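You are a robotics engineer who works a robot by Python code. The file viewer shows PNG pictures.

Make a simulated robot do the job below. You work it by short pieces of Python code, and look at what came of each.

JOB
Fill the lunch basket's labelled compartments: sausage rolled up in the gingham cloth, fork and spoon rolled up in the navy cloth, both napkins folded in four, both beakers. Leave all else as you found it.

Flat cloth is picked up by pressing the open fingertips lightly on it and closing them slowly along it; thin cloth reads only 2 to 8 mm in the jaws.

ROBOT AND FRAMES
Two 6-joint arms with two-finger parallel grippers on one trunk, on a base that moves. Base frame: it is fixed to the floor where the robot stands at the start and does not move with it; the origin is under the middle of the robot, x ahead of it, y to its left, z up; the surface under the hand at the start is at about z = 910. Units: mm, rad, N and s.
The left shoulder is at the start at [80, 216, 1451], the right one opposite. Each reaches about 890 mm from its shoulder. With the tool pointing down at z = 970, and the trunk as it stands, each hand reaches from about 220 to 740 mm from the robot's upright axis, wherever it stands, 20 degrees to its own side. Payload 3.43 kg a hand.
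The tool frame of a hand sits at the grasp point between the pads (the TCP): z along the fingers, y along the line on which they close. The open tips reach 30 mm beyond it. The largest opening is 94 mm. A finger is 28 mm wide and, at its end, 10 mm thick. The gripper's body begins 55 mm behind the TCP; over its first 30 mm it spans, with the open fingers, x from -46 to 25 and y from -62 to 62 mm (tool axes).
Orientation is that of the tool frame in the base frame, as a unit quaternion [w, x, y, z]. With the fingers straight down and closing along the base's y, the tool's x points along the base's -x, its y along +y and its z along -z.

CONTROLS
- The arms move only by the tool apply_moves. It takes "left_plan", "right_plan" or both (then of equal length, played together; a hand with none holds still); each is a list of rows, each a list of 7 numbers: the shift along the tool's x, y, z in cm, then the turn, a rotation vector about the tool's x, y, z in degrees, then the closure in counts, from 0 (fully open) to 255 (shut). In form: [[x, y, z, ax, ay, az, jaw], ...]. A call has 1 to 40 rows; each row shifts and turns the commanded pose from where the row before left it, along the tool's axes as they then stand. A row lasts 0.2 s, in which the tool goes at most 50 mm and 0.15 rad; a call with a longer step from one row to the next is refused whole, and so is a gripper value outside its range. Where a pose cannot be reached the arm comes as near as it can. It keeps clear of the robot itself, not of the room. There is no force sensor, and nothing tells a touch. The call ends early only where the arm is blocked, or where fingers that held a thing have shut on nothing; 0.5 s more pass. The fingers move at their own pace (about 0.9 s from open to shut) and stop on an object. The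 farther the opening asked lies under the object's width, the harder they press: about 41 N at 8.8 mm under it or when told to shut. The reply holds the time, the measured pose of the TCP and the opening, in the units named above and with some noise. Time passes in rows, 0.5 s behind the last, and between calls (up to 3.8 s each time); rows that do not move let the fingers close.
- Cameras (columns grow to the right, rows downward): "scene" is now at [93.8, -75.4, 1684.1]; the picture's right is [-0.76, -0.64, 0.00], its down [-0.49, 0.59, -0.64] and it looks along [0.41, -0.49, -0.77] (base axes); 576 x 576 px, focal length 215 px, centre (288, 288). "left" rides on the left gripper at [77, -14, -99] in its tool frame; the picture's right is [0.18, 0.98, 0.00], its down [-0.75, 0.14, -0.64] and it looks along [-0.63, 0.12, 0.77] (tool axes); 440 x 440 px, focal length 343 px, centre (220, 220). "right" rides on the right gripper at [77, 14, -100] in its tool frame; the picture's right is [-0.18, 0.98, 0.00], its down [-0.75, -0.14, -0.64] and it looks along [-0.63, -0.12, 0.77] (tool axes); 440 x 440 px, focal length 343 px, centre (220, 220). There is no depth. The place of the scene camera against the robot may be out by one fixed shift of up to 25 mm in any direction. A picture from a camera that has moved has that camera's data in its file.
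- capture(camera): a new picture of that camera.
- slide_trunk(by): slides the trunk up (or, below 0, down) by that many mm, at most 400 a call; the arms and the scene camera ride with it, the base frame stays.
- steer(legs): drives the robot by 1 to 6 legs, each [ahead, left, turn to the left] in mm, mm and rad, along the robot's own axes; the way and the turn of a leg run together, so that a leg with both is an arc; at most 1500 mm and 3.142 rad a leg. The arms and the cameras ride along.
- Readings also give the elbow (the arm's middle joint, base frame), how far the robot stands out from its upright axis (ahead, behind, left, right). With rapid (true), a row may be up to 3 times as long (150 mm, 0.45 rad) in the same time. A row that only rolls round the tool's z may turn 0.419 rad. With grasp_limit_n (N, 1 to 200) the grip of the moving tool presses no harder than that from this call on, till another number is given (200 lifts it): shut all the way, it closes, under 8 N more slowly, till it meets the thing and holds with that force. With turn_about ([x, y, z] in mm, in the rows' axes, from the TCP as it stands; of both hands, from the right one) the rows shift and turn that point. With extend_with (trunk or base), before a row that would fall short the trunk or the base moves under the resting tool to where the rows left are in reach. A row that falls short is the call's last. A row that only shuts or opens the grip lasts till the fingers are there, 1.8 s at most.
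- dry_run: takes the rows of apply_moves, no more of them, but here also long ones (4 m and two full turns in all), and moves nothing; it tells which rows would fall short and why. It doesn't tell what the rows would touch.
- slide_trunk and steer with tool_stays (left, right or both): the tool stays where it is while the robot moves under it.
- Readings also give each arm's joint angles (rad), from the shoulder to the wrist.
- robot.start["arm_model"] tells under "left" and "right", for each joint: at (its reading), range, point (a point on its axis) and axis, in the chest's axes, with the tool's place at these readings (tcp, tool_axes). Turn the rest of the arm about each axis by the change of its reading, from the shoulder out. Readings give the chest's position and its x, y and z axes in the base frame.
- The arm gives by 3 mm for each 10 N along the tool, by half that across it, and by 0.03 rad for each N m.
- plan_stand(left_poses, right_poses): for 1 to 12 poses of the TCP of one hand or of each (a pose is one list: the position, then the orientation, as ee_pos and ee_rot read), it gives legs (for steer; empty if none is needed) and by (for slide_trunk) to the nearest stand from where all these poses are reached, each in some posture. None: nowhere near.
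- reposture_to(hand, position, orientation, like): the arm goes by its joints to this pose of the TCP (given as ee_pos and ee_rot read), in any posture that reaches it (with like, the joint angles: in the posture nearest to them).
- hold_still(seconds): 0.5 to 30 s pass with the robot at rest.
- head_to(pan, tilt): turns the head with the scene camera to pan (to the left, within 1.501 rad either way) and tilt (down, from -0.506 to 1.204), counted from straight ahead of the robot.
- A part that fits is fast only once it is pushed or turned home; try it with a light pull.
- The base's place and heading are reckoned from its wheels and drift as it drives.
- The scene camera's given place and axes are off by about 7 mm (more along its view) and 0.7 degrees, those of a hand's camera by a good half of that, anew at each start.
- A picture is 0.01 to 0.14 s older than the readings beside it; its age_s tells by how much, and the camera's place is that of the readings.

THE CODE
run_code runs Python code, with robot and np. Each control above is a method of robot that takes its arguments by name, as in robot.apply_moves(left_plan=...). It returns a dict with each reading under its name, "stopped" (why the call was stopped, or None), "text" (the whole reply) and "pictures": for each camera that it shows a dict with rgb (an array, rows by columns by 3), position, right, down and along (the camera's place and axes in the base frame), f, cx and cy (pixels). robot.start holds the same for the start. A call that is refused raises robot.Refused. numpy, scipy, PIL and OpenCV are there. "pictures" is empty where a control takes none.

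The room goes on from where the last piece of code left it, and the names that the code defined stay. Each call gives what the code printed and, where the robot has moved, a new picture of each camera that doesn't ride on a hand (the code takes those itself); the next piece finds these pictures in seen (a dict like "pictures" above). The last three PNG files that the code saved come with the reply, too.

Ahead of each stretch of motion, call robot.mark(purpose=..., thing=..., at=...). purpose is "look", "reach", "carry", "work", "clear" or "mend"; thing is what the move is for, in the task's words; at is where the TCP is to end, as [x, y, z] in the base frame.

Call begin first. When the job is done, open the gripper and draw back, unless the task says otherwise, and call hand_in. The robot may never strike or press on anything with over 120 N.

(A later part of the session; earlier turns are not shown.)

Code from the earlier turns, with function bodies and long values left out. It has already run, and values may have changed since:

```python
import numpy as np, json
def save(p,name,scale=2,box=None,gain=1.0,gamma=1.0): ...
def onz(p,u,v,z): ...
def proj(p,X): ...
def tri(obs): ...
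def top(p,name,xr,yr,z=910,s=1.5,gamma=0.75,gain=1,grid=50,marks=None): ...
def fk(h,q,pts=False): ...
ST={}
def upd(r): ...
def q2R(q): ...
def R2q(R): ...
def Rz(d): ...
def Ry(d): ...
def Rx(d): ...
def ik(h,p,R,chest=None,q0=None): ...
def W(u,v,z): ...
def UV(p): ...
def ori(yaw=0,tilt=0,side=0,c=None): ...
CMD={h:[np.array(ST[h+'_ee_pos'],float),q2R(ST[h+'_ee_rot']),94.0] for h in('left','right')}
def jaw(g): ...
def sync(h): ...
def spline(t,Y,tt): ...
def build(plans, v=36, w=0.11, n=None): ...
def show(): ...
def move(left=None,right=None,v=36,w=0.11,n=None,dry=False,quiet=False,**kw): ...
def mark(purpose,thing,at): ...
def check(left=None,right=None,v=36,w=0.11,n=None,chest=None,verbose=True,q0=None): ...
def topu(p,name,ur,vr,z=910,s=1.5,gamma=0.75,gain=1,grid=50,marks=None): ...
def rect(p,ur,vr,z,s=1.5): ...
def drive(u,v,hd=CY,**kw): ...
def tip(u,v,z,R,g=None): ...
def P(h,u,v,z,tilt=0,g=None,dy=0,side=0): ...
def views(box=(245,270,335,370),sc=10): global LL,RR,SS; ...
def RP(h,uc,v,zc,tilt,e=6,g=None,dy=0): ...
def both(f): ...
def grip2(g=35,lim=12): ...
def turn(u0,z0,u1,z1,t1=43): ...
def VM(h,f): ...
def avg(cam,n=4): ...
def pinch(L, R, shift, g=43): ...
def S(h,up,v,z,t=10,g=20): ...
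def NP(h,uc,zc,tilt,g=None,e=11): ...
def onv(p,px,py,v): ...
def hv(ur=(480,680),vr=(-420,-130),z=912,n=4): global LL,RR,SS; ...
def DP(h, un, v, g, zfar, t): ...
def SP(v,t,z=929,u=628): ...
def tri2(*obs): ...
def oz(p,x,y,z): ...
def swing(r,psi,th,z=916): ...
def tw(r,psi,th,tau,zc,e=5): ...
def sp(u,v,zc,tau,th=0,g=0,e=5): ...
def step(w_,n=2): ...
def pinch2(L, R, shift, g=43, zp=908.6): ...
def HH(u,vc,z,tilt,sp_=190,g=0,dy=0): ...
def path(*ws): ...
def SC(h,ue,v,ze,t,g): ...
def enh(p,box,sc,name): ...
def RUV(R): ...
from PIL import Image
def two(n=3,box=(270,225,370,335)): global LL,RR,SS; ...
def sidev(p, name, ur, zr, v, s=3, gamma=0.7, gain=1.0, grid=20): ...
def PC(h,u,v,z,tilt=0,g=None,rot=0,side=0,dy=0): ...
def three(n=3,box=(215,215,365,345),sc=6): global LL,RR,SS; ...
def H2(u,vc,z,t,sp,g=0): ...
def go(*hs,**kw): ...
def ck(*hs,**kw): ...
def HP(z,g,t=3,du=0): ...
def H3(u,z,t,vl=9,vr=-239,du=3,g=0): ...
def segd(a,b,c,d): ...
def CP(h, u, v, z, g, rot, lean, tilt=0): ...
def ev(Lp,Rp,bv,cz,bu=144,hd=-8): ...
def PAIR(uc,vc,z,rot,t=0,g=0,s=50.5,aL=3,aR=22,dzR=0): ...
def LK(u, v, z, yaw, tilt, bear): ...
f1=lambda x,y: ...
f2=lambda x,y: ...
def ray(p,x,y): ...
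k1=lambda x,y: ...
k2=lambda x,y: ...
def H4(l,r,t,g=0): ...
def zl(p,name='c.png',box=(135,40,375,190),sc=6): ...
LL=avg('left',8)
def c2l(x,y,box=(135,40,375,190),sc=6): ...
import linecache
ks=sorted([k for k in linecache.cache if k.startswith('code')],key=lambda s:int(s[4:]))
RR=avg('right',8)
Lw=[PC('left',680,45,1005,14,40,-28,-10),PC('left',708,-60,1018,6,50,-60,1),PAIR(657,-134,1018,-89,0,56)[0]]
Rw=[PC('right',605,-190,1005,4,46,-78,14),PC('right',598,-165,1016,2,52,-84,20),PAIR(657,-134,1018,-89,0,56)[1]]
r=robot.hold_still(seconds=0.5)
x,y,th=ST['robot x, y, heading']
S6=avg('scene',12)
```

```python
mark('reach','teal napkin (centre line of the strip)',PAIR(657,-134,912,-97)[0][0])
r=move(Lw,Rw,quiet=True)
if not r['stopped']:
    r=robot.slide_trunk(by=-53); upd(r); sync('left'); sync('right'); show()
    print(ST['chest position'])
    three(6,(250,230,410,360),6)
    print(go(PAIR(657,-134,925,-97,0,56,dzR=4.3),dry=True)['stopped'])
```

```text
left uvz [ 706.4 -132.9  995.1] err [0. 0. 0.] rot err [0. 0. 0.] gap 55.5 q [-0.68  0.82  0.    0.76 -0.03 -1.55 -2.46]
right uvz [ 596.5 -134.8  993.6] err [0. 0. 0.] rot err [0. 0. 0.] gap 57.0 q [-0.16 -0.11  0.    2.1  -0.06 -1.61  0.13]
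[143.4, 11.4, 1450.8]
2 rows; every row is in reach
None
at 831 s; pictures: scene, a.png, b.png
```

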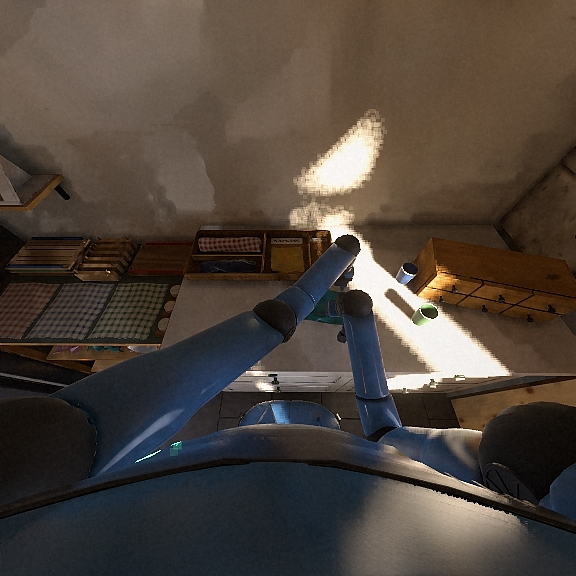

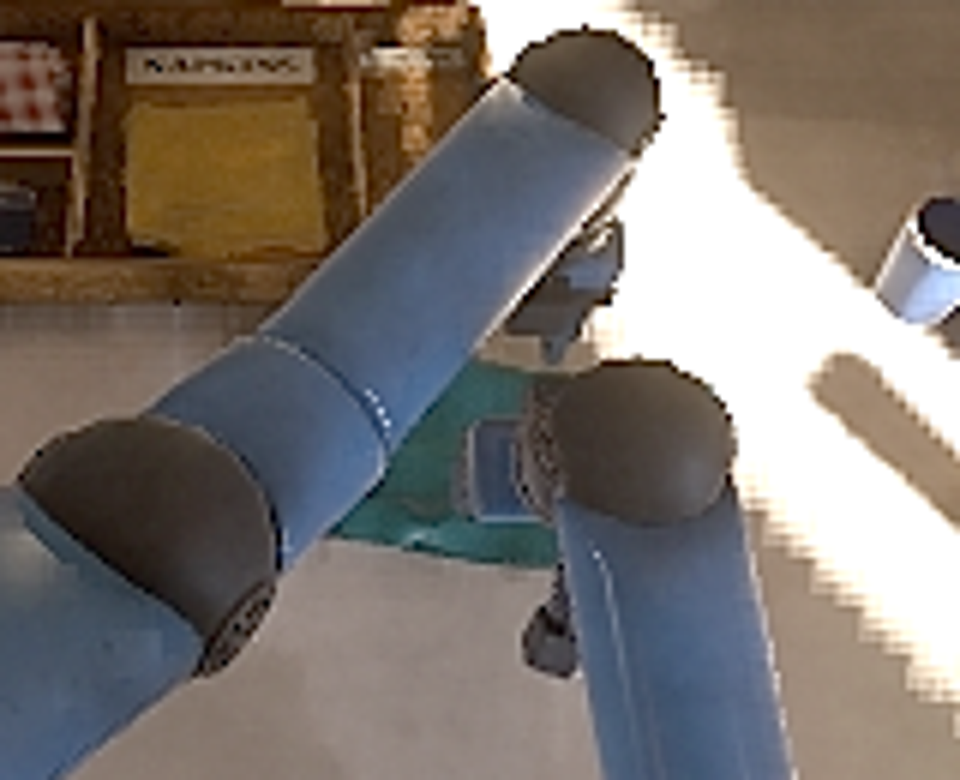

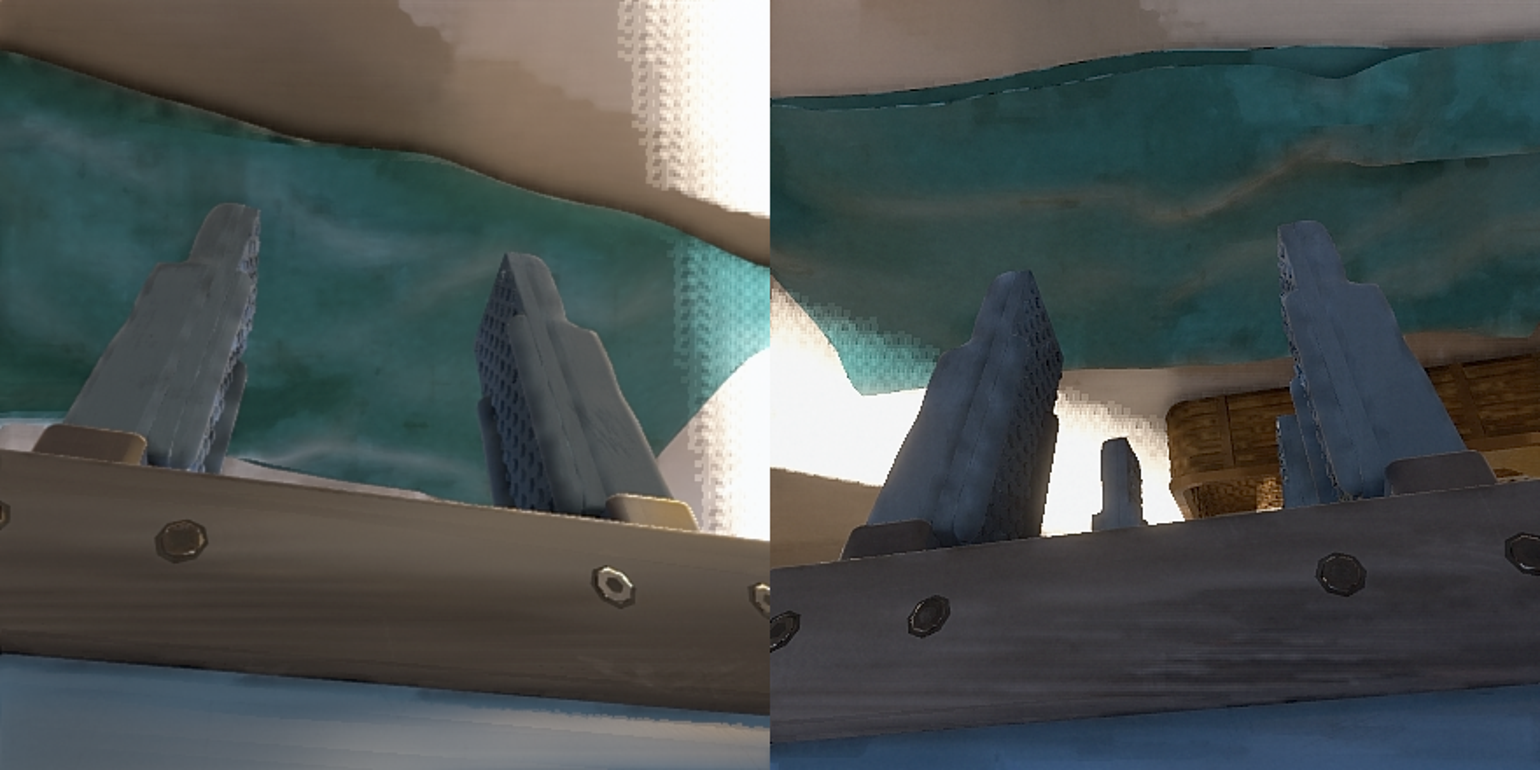

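```python
topu(LL,'a.png',(560,770),(-320,40),z=915,s=3.6,gamma=0.6,gain=1.2,grid=20)
topu(RR,'b.png',(560,770),(-320,40),z=913,s=3.6,gamma=0.6,gain=1.2,grid=20)
print(oz(RR,(860-770)/1.75,394/1.75,916))
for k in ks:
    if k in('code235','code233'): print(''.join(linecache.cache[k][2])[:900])
```

```text
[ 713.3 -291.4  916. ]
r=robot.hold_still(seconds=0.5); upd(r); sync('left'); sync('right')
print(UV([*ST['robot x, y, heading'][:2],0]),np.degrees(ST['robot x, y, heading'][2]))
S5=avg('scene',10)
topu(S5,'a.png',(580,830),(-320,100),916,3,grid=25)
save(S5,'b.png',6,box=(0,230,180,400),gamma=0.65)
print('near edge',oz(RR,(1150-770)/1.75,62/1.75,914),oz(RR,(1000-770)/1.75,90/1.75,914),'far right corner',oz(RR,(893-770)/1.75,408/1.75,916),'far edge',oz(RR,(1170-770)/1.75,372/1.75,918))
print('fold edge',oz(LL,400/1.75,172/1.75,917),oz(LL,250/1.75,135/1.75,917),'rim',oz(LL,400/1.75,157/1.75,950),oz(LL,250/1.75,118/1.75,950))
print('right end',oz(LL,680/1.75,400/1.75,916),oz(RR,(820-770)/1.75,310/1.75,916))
at 831 s; pictures: a.png, b.png
```

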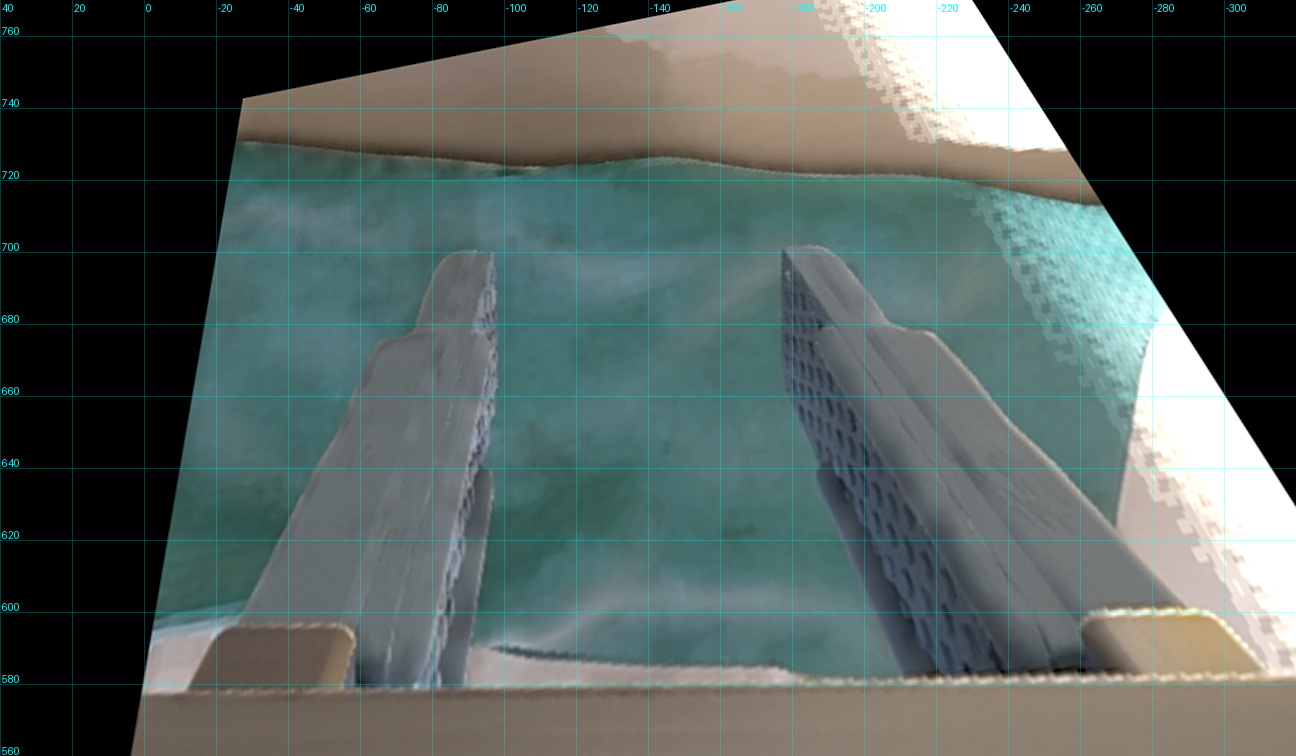

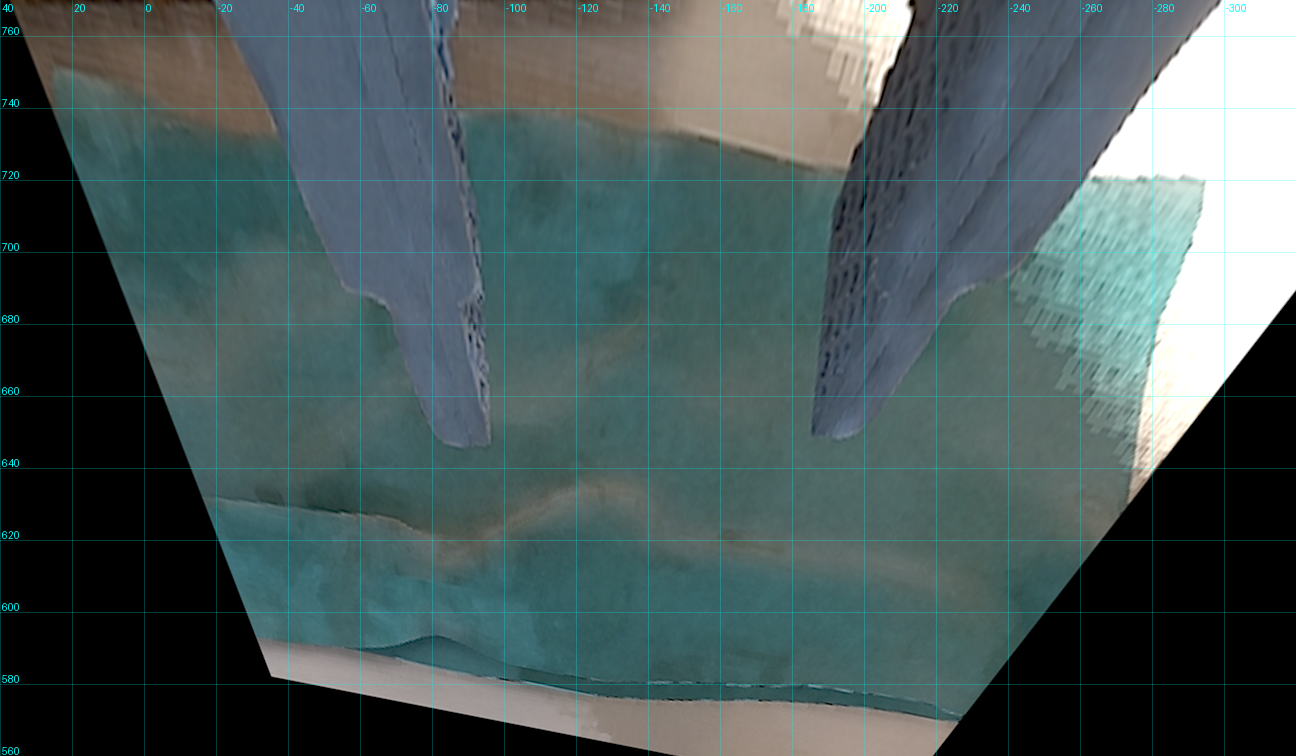

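```python
c0=(656,-134); ro=-96.8
hs=[PAIR(*c0,925,ro,0,56,dzR=4.3),PAIR(*c0,910,ro,0,56,dzR=4.3)]
r=go(*hs,dry=True,v=[22,7])
if 'every row' in r['text']:
    r=go(*hs,v=[22,7])
    if not r['stopped']:
        mark('work','teal napkin (second fold)',hs[-1][0][0])
        go(PAIR(*c0,910,ro,0,0,dzR=4.3),n=[10],grasp_limit_n=200)
    three(4,(250,230,410,360),6)
```

```text
5 rows; every row is in reach
5 rows t= 832.4
left uvz [ 704.6 -139.7  942.1] err [0.  0.1 2.1] rot err [ 0.  -0.   0.6] gap 55.5 q [-0.69  0.99  0.    0.26 -0.03 -1.21 -2.56]
right uvz [ 594.4 -126.3  944.6] err [-0.3  0.4  2.5] rot err [ 0.1 -0.2 -0.3] gap 55.9 q [-0.22 -0.13  0.    1.97 -0.13 -1.47  0.33]
STOPPED stopped in row 9 (left hand): the held thing left the tool; the commanded pose is now the measured one
time_s: 837.3
left_ee_pos: [678.7, -236.7, 942.2]
left_ee_rot: [0.0, 0.992, -0.126, 0.024]
left_finger_gap: 5.5
left_joint angles: [-0.688, 0.993, 0.0, 0.255, -0.031, -1.211, -2.56]
left_elbow: [472.0, -23.0, 1283.0]
right_ee_pos: [571.9, -207.8, 944.9]
right_ee_rot: [0.19, 0.128, 0.973, -0.022]
right_finger_gap: 5.9
right_joint angles: [-0.216, -0.131, 0.0, 1.974, -0.122, -1.478, 0.33]
right_elbow: [183.0, -214.0, 1086.0]
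left joints allow a turn about the tool's z of: [0.349, -5.585]
right joints allow a turn about the tool's z of: [2.618, -3.316]
trunk travel left (down, up): [-781.0, 59.0]
robot x, y, heading: [146.1, 13.8, -0.139]
stands out: [660.0, 370.0, 370.0, 370.0]
chest position: [143.4, 11.2, 1449.7]
chest axes: [[0.9908, -0.1353, 0.0], [0.1353, 0.9908, 0.0001], [0.0, -0.0001, 1.0]]
head pan, tilt: [0.0, 1.0]
stopped in row 9 (left hand): the held thing left the tool; the commanded pose is now the measured one
left uvz [ 705.  -139.9  942.2] err [ 0.5 -0.1  2.2] rot err [0.4 0.2 0.3] gap 5.5 q [-0.69  0.99  0.    0.26 -0.03 -1.21 -2.56]
right uvz [ 595.3 -126.2  944.9] err [0.6 0.5 2.8] rot err [ 0.3 -0.1 -0.1] gap 5.9 q [-0.22 -0.13  0.    1.97 -0.12 -1.48  0.33]
10 rows t= 837.3
left uvz [ 705.  -139.9  942.2] err [0. 0. 0.] rot err [0. 0. 0.] gap 5.5 q [-0.69  0.99  0.    0.26 -0.03 -1.21 -2.56]
right uvz [ 595.3 -126.2  944.9] err [0. 0. 0.] rot err [0. 0. 0.] gap 5.9 q [-0.22 -0.13  0.    1.97 -0.12 -1.48  0.33]
at 837 s; pictures: scene, a.png, b.png
```

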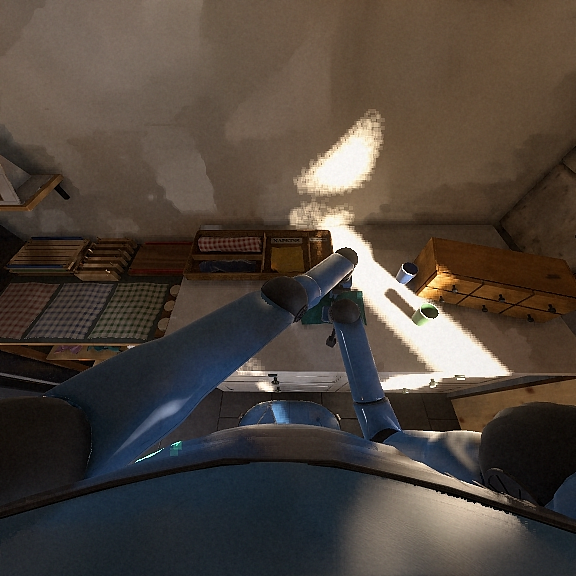

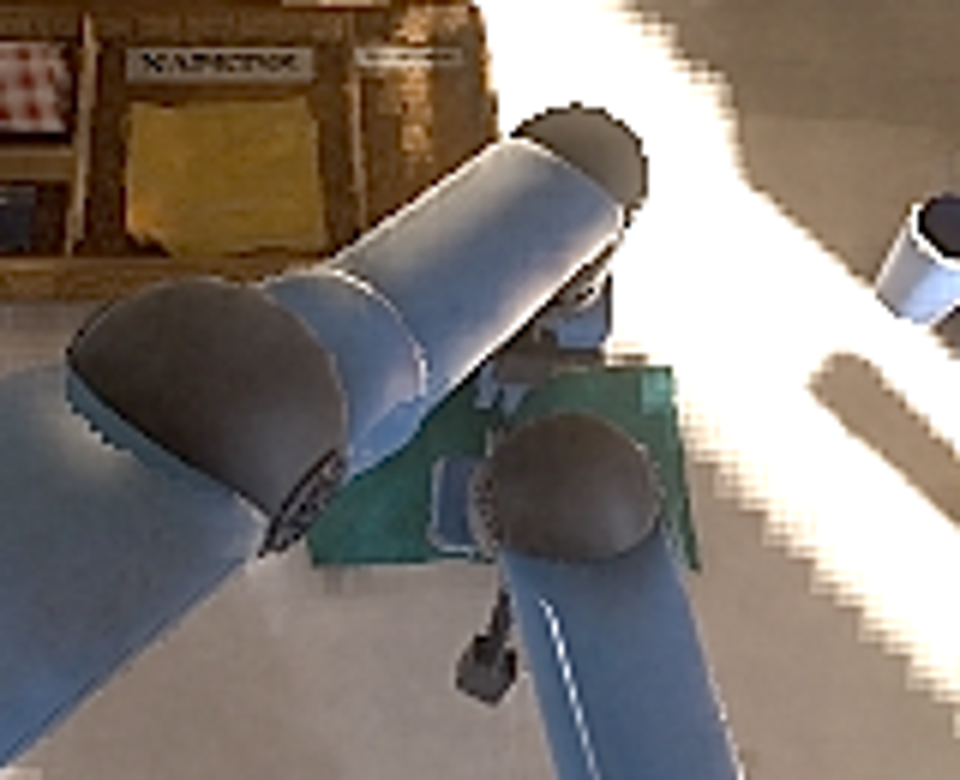

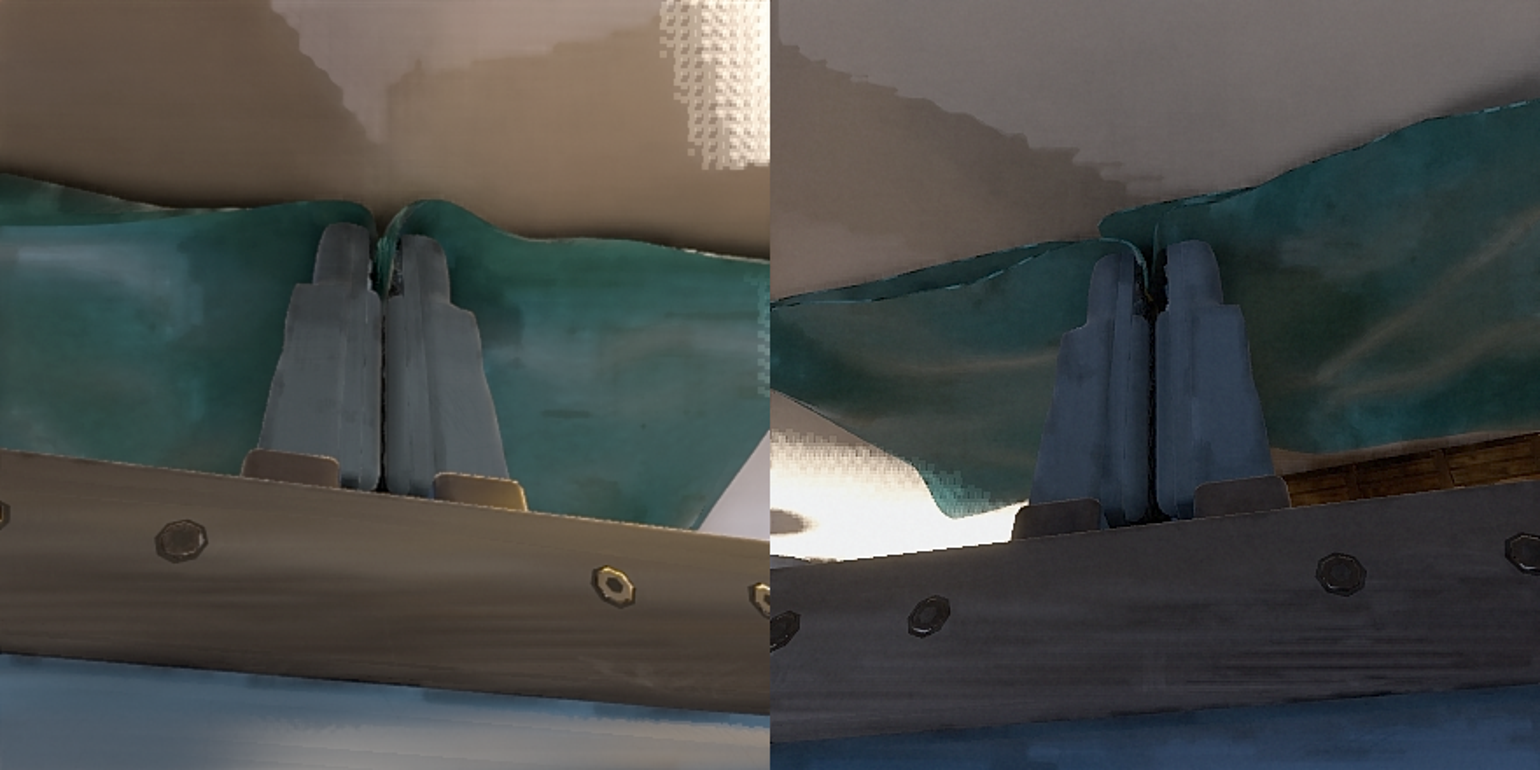

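```python
CMD['left'][2]=5.5; CMD['right'][2]=5.5
go(PAIR(*c0,910.8,ro,0,0,dzR=4.3),n=[2],grasp_limit_n=200)
three(4,(250,230,410,360),6)
im=np.hstack([LL['rgb'][90:200,160:280],RR['rgb'][90:200,160:280]]).astype(float)
Image.fromarray((255*np.clip(im/255*1.6,0,1)**0.7).astype(np.uint8)).resize((1440,660),Image.BICUBIC).save('c.png')
```

```text
2 rows t= 838.4
left uvz [ 704.5 -140.   942.1] err [-0.  -0.2  1.3] rot err [-0.2  0.1 -0.2] gap 2.6 q [-0.69  0.95  0.    0.34 -0.02 -1.25 -2.57]
right uvz [ 595.  -126.1  944.7] err [0.3 0.6 1.8] rot err [-0.2  0.2 -0.1] gap 2.2 q [-0.22 -0.13  0.    1.97 -0.13 -1.48  0.33]
at 838 s; pictures: scene, a.png, b.png, c.png
```

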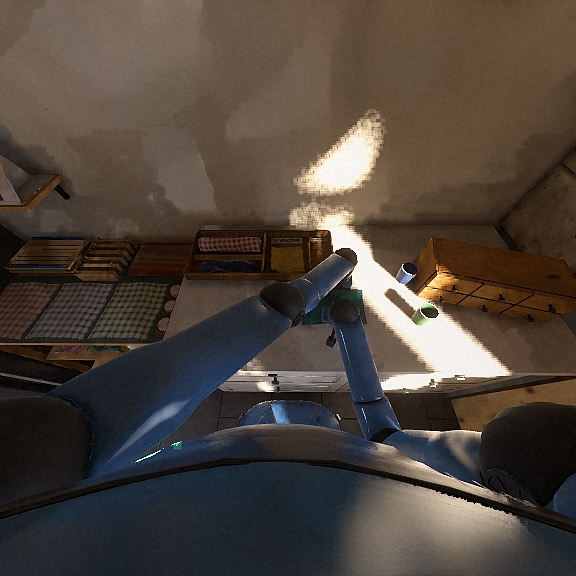

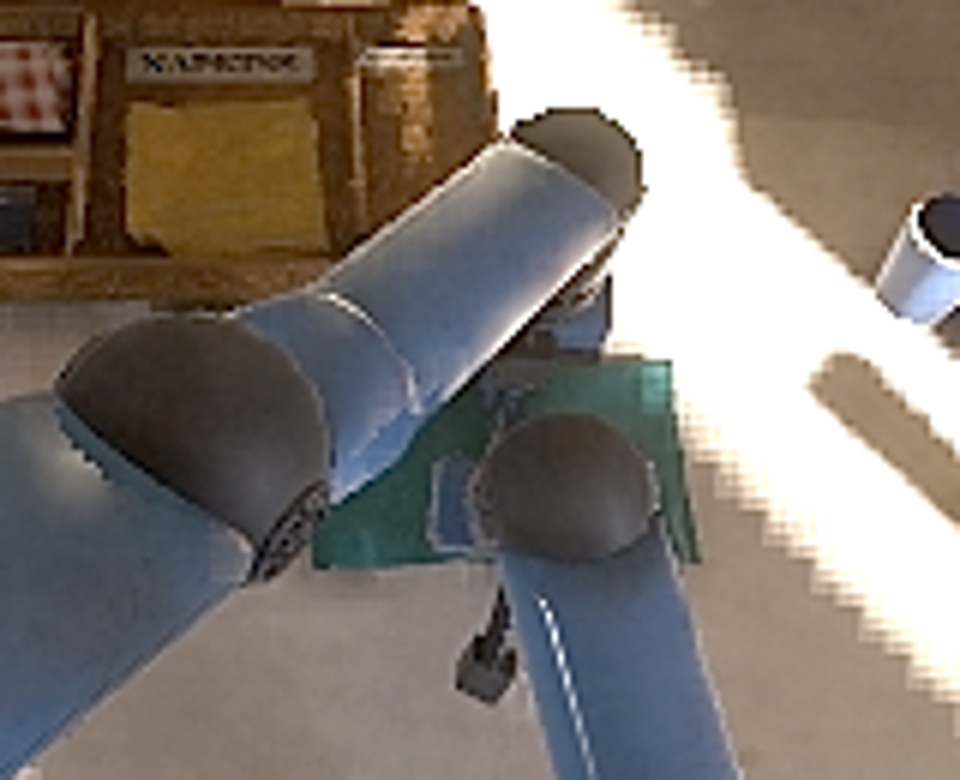

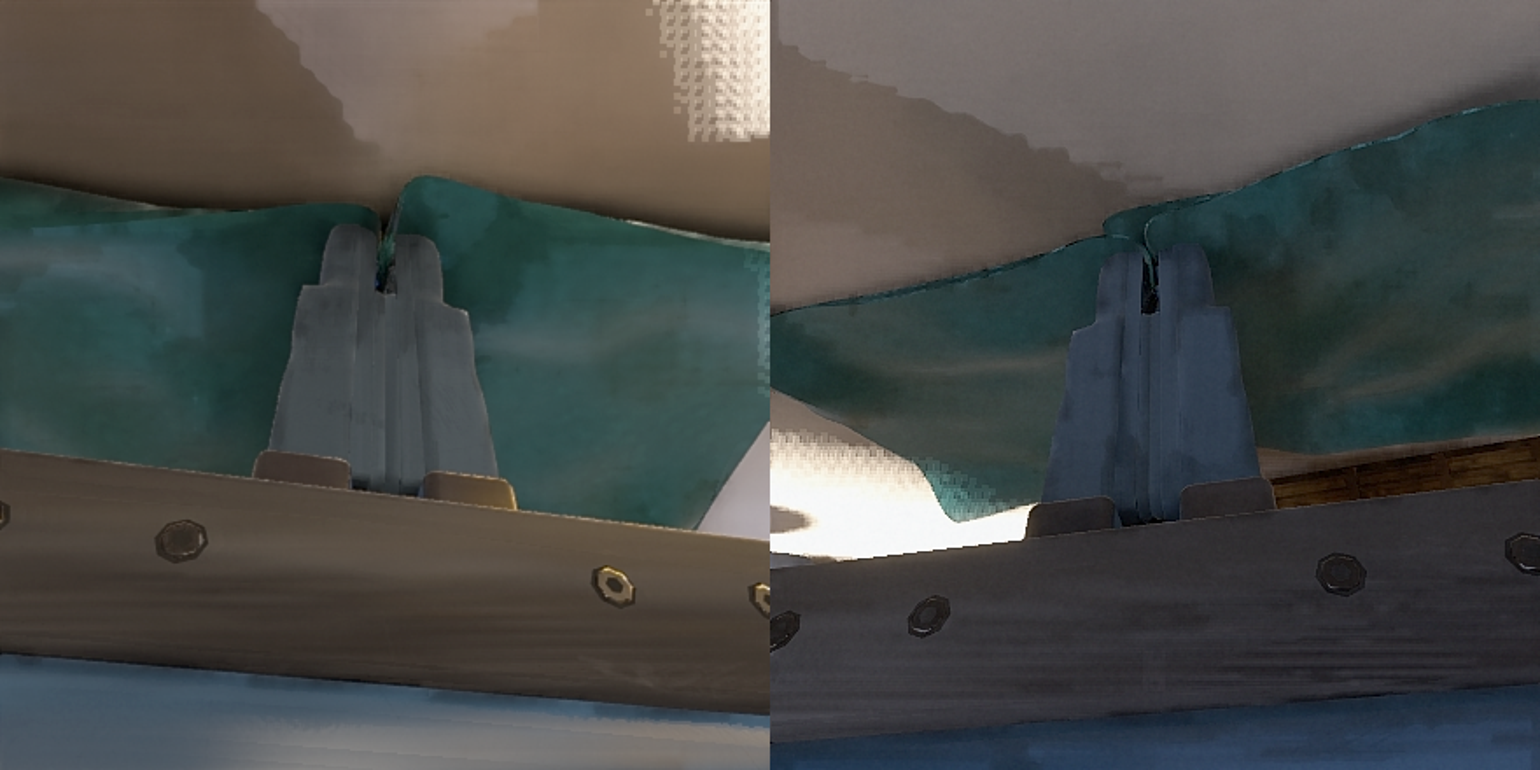

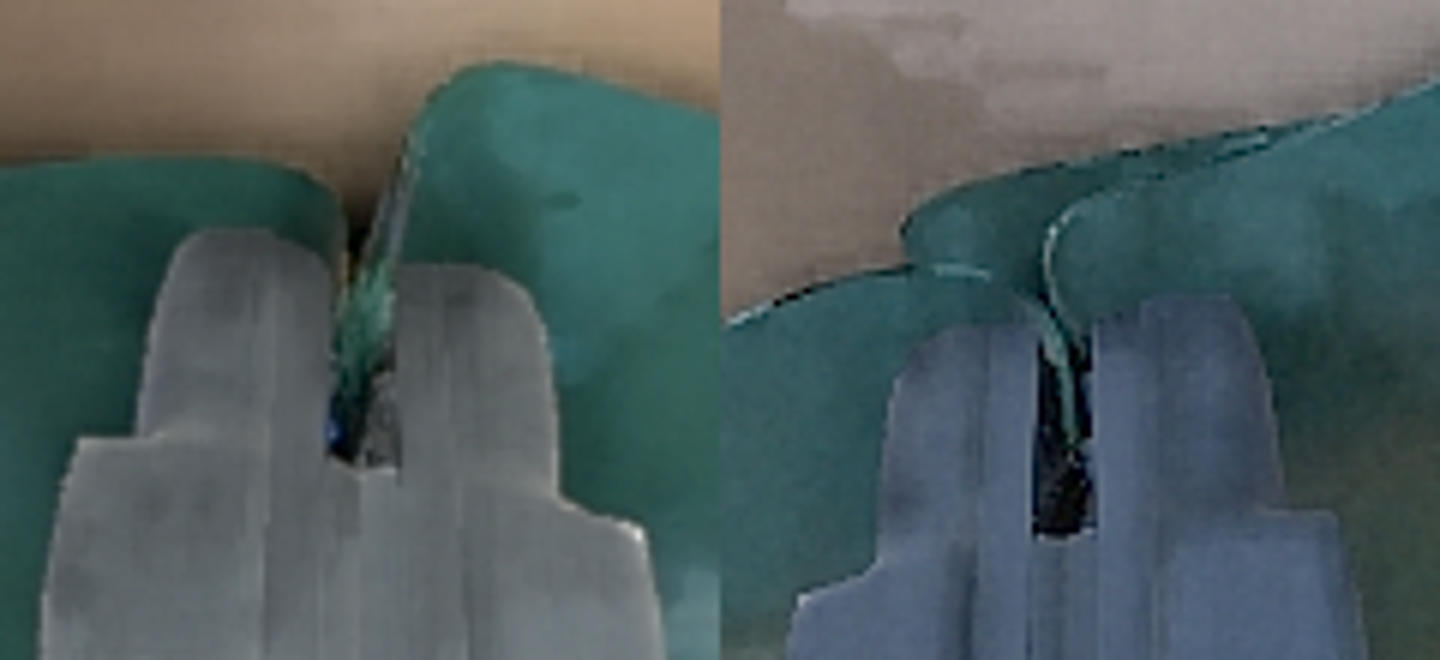

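```python
hs=[PAIR(655,-134,950,-95,0,dzR=2)]
r=go(*hs,dry=True,v=12)
if 'every row' in r['text']:
    go(*hs,v=10)
    three(4,(250,230,410,360),6)
    im=np.hstack([LL['rgb'][40:200,120:320],RR['rgb'][40:200,120:320]]).astype(float)
    Image.fromarray((255*np.clip(im/255*1.6,0,1)**0.7).astype(np.uint8)).resize((1600,640),Image.BICUBIC).save('c.png')
```

```text
4 rows; every row is in reach
4 rows t= 840.2
left uvz [ 703.  -139.1  980.1] err [-0.7 -0.9  0.1] rot err [-0.3  0.  -0.2] gap 2.6 q [-0.69  0.83  0.    0.7  -0.02 -1.49 -2.55]
right uvz [ 592.7 -129.7  979.2] err [-0.8 -1.1 -0.6] rot err [-0.1  0.1  0.1] gap 2.2 q [-0.2  -0.12  0.    2.08 -0.11 -1.58  0.27]
at 840 s; pictures: scene, a.png, b.png, c.png
```

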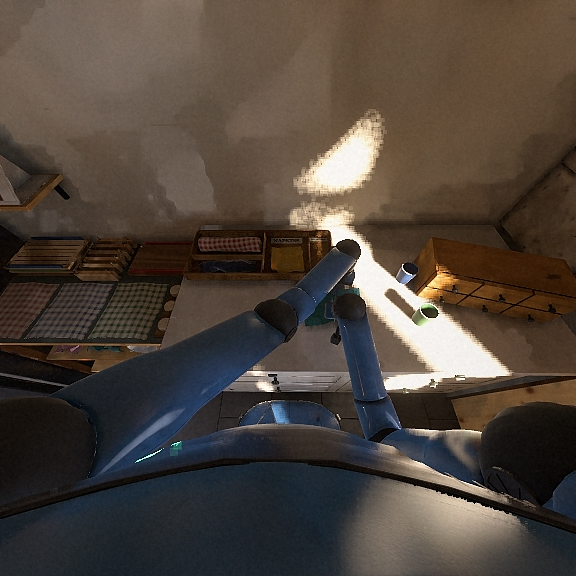

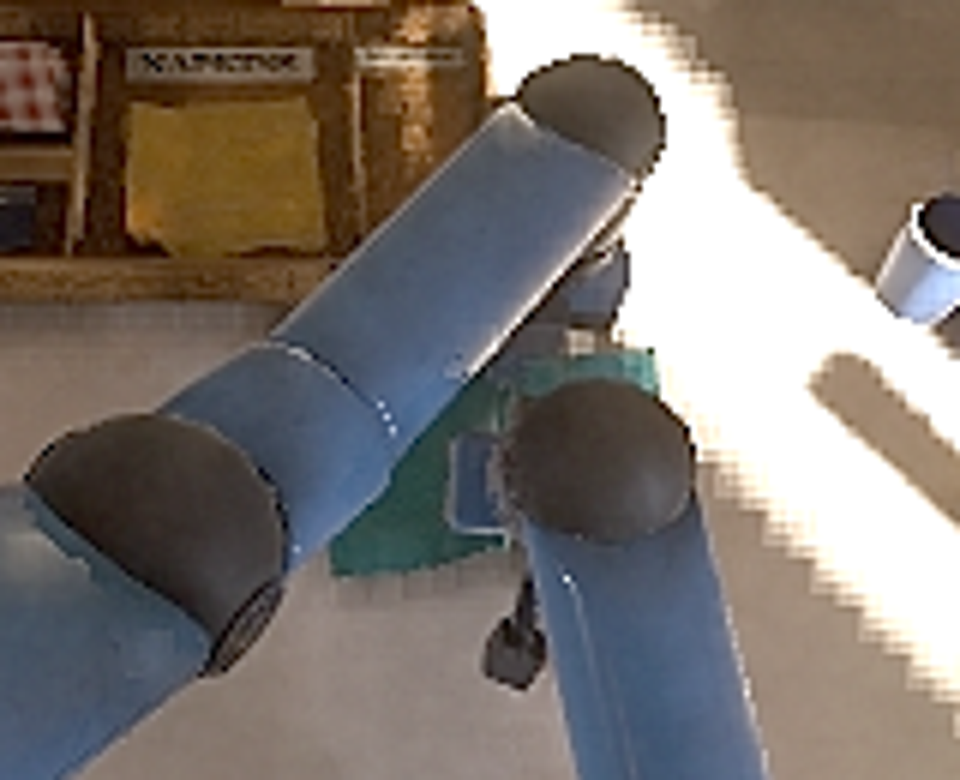

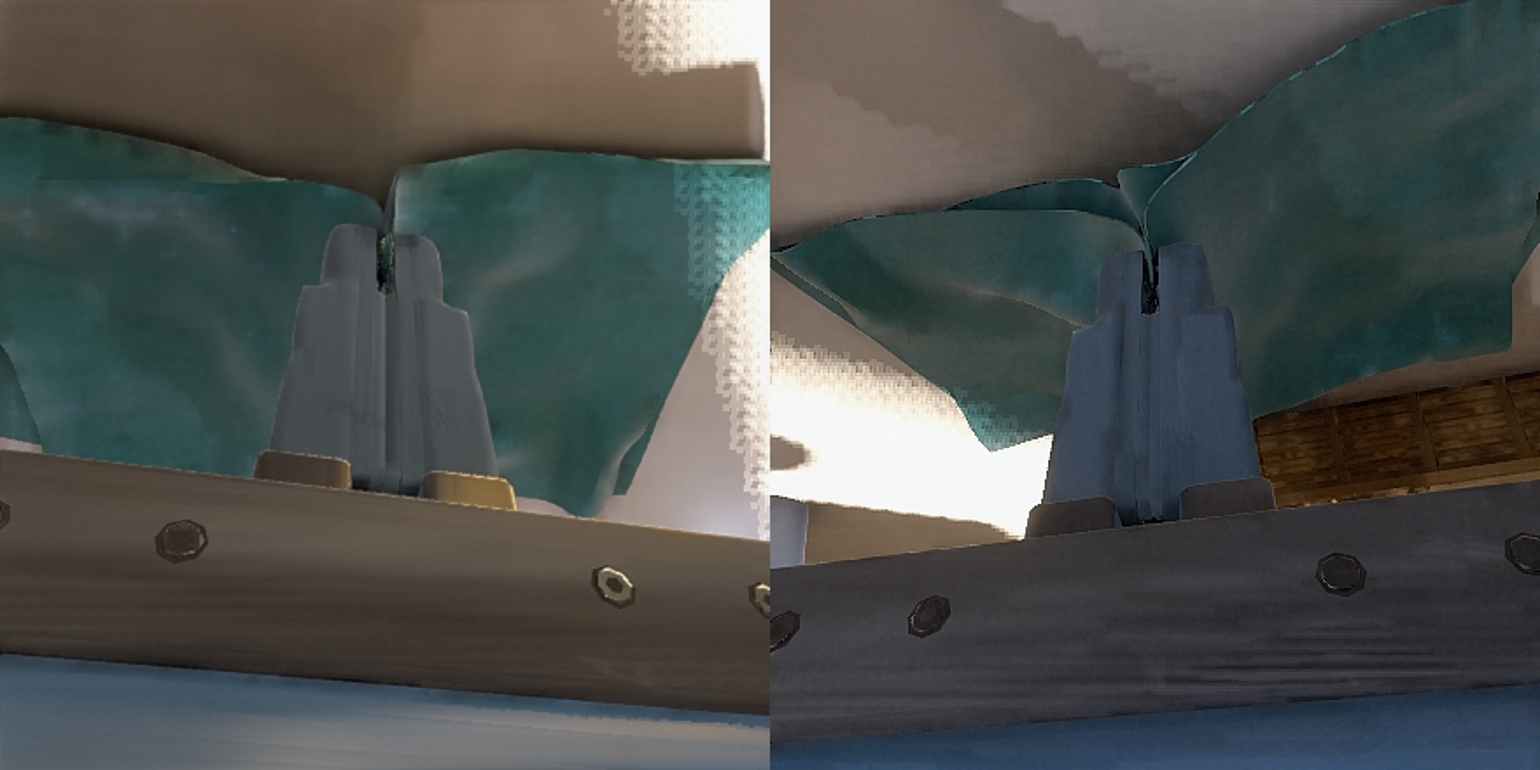

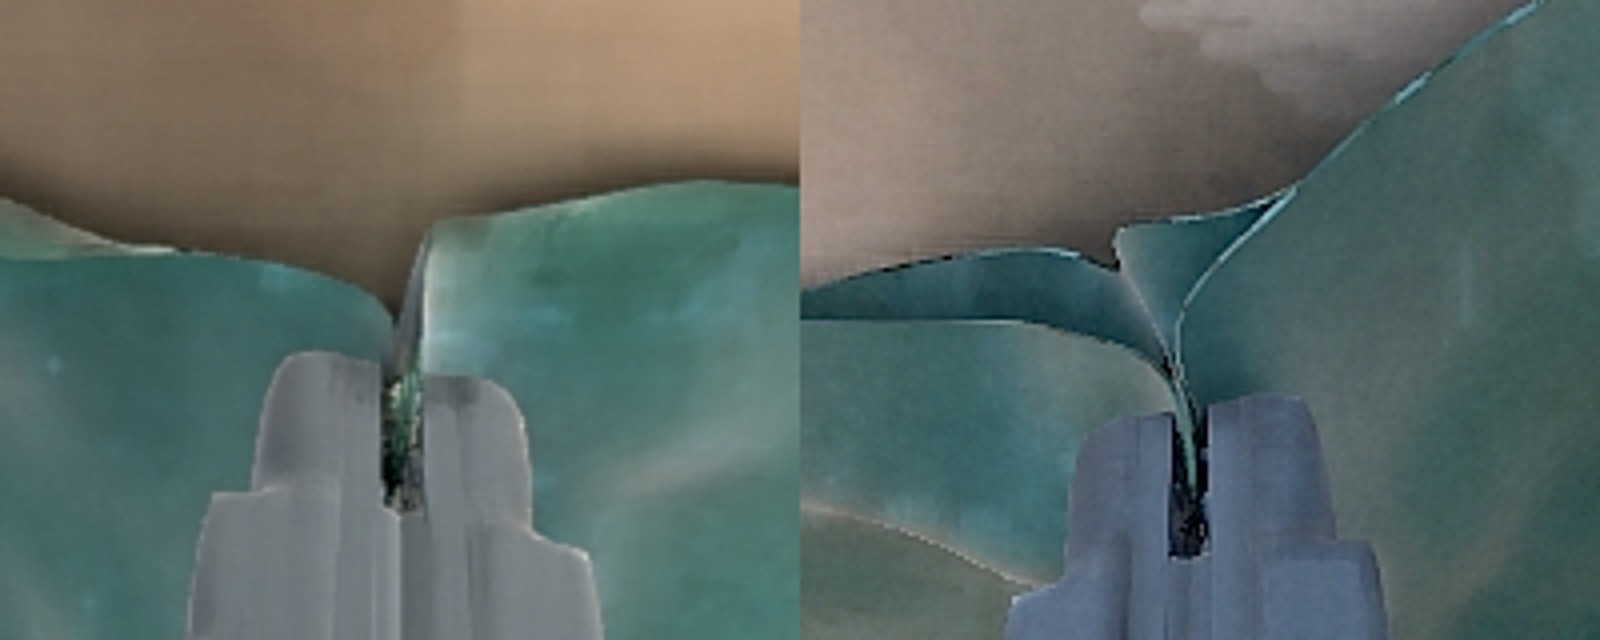

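```python
pth=[(655,-133,985,-91,1),(656,-131,1010,-83,4)]
hs=[PAIR(*a,dzR=2) for a in pth]
ck(*hs)
r=go(*hs,dry=True,v=16,w=0.08)
if 'every row' in r['text']:
    go(*hs,v=14,w=0.08)
    three(4,(250,230,410,360),6)
    im=np.hstack([LL['rgb'][20:200,120:320],RR['rgb'][20:200,120:320]]).astype(float)
    Image.fromarray((255*np.clip(im/255*1.6,0,1)**0.7).astype(np.uint8)).resize((1600,720),Image.BICUBIC).save('c.png')
```

```text
left 3 rows; bad [] [] qmin [-0.69  0.75  0.    0.69 -0.03 -1.71 -2.54] qmax [-0.65  0.84  0.    1.04  0.01 -1.49 -2.37] maxstep 0.18 elbow zmin 1210
right 3 rows; bad [] [] qmin [-0.2  -0.12  0.    2.07 -0.11 -1.77  0.  ] qmax [-0.17 -0.06  0.    2.22 -0.08 -1.59  0.27] maxstep 0.11 elbow zmin 1085
5 rows; every row is in reach
5 rows t= 841.6
left uvz [ 703.2 -122.8 1039.4] err [-1.1  0.1 -0.5] rot err [-0.1 -0.1 -0.2] gap 2.6 q [-0.65  0.74  0.    1.05  0.01 -1.71 -2.37]
right uvz [ 594.  -136.4 1039.2] err [-0.5  0.2 -0.5] rot err [-0.1  0.   0.1] gap 2.2 q [-0.17 -0.06  0.    2.22 -0.09 -1.77  0.  ]
at 842 s; pictures: scene, a.png, b.png, c.png
```

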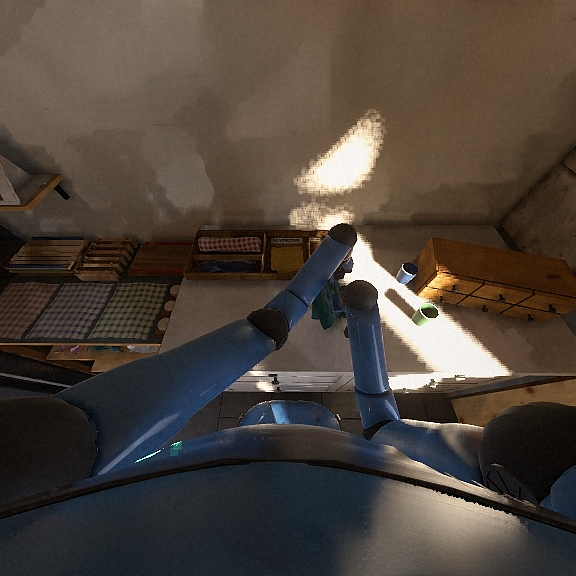

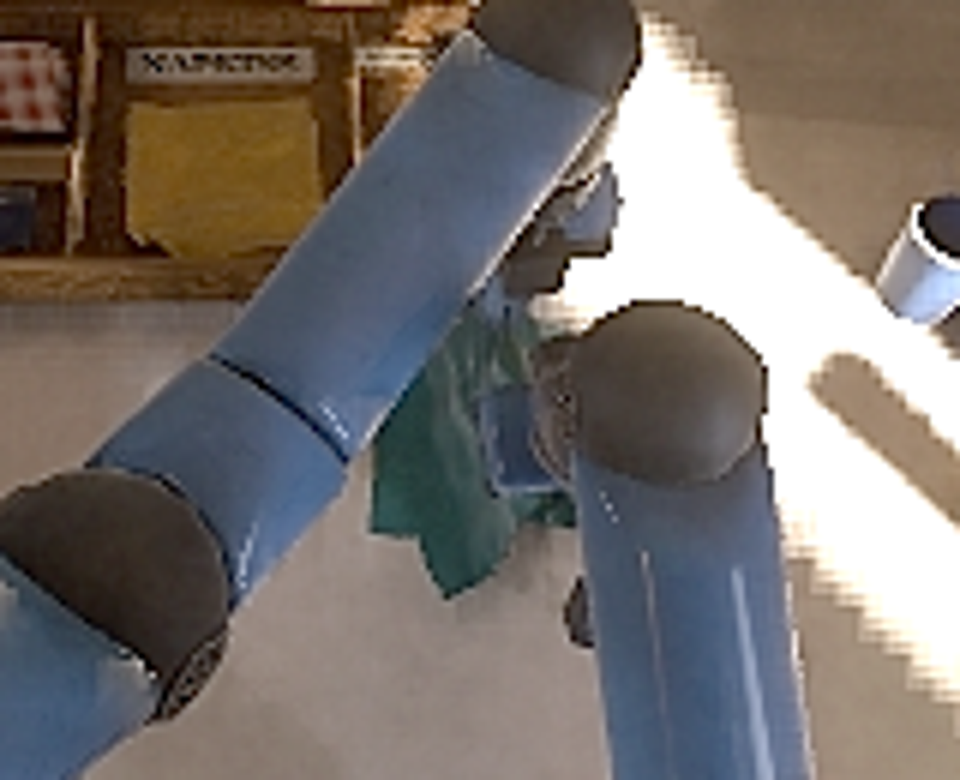

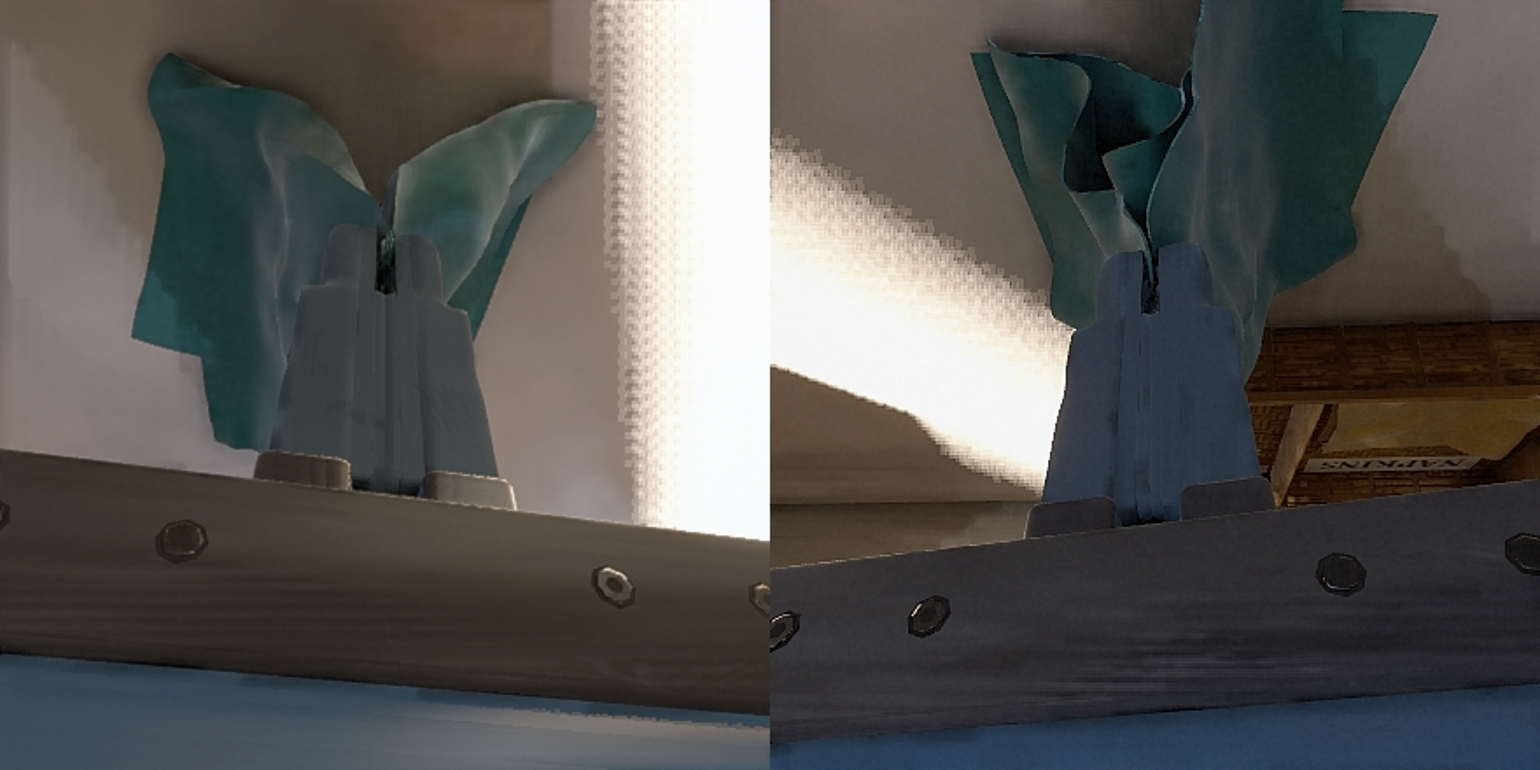

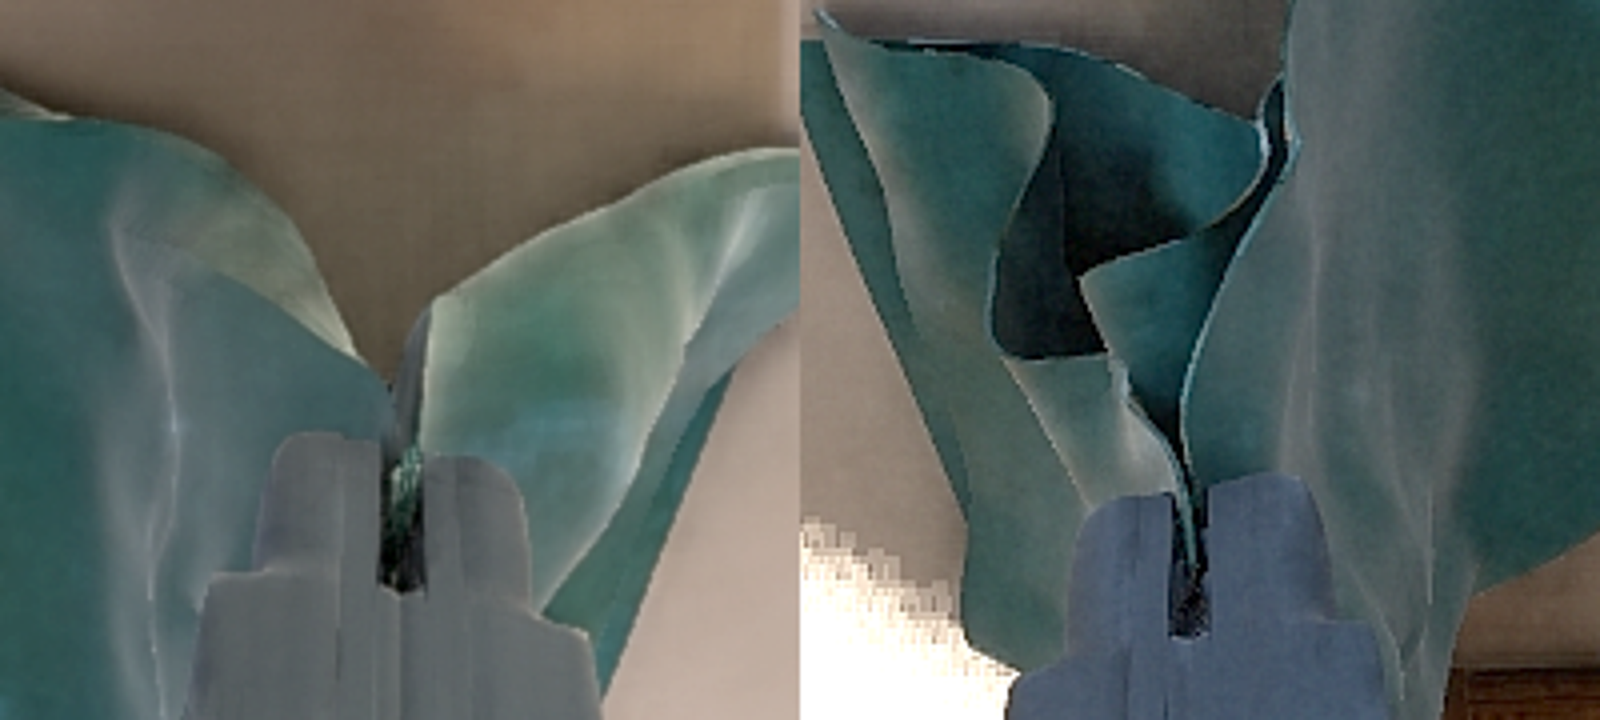

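```python
print('FL',oz(LL,168/1.75,55/1.75,916),'FR',oz(LL,595/1.75,105/1.75,916))
pth=[(655,-133,985,-89,1),(655,-134,945,-92,0)]
hs=[PAIR(*a,dzR=2) for a in pth]
r=go(*hs,dry=True,v=12,w=0.08)
if 'every row' in r['text']:
    mark('mend','teal napkin (set it back down)',hs[-1][0][0])
    go(*hs,v=12,w=0.08)
    three(4,(250,230,410,360),6)
```

```text
FL [720.6 -55.2 916. ] FR [ 747.6 -200.7  916. ]
7 rows; every row is in reach
7 rows t= 843.5
left uvz [ 702.7 -136.9  974.8] err [-1.2 -1.2 -0.2] rot err [-0.1  0.1  0. ] gap 2.6 q [-0.69  0.83  0.    0.69 -0.03 -1.48 -2.49]
right uvz [ 592.1 -132.1  974. ] err [-1.2 -0.2 -0.8] rot err [-0.3  0.1  0.1] gap 2.2 q [-0.18 -0.13  0.    2.07 -0.09 -1.56  0.2 ]
at 843 s; pictures: scene, a.png, b.png
```

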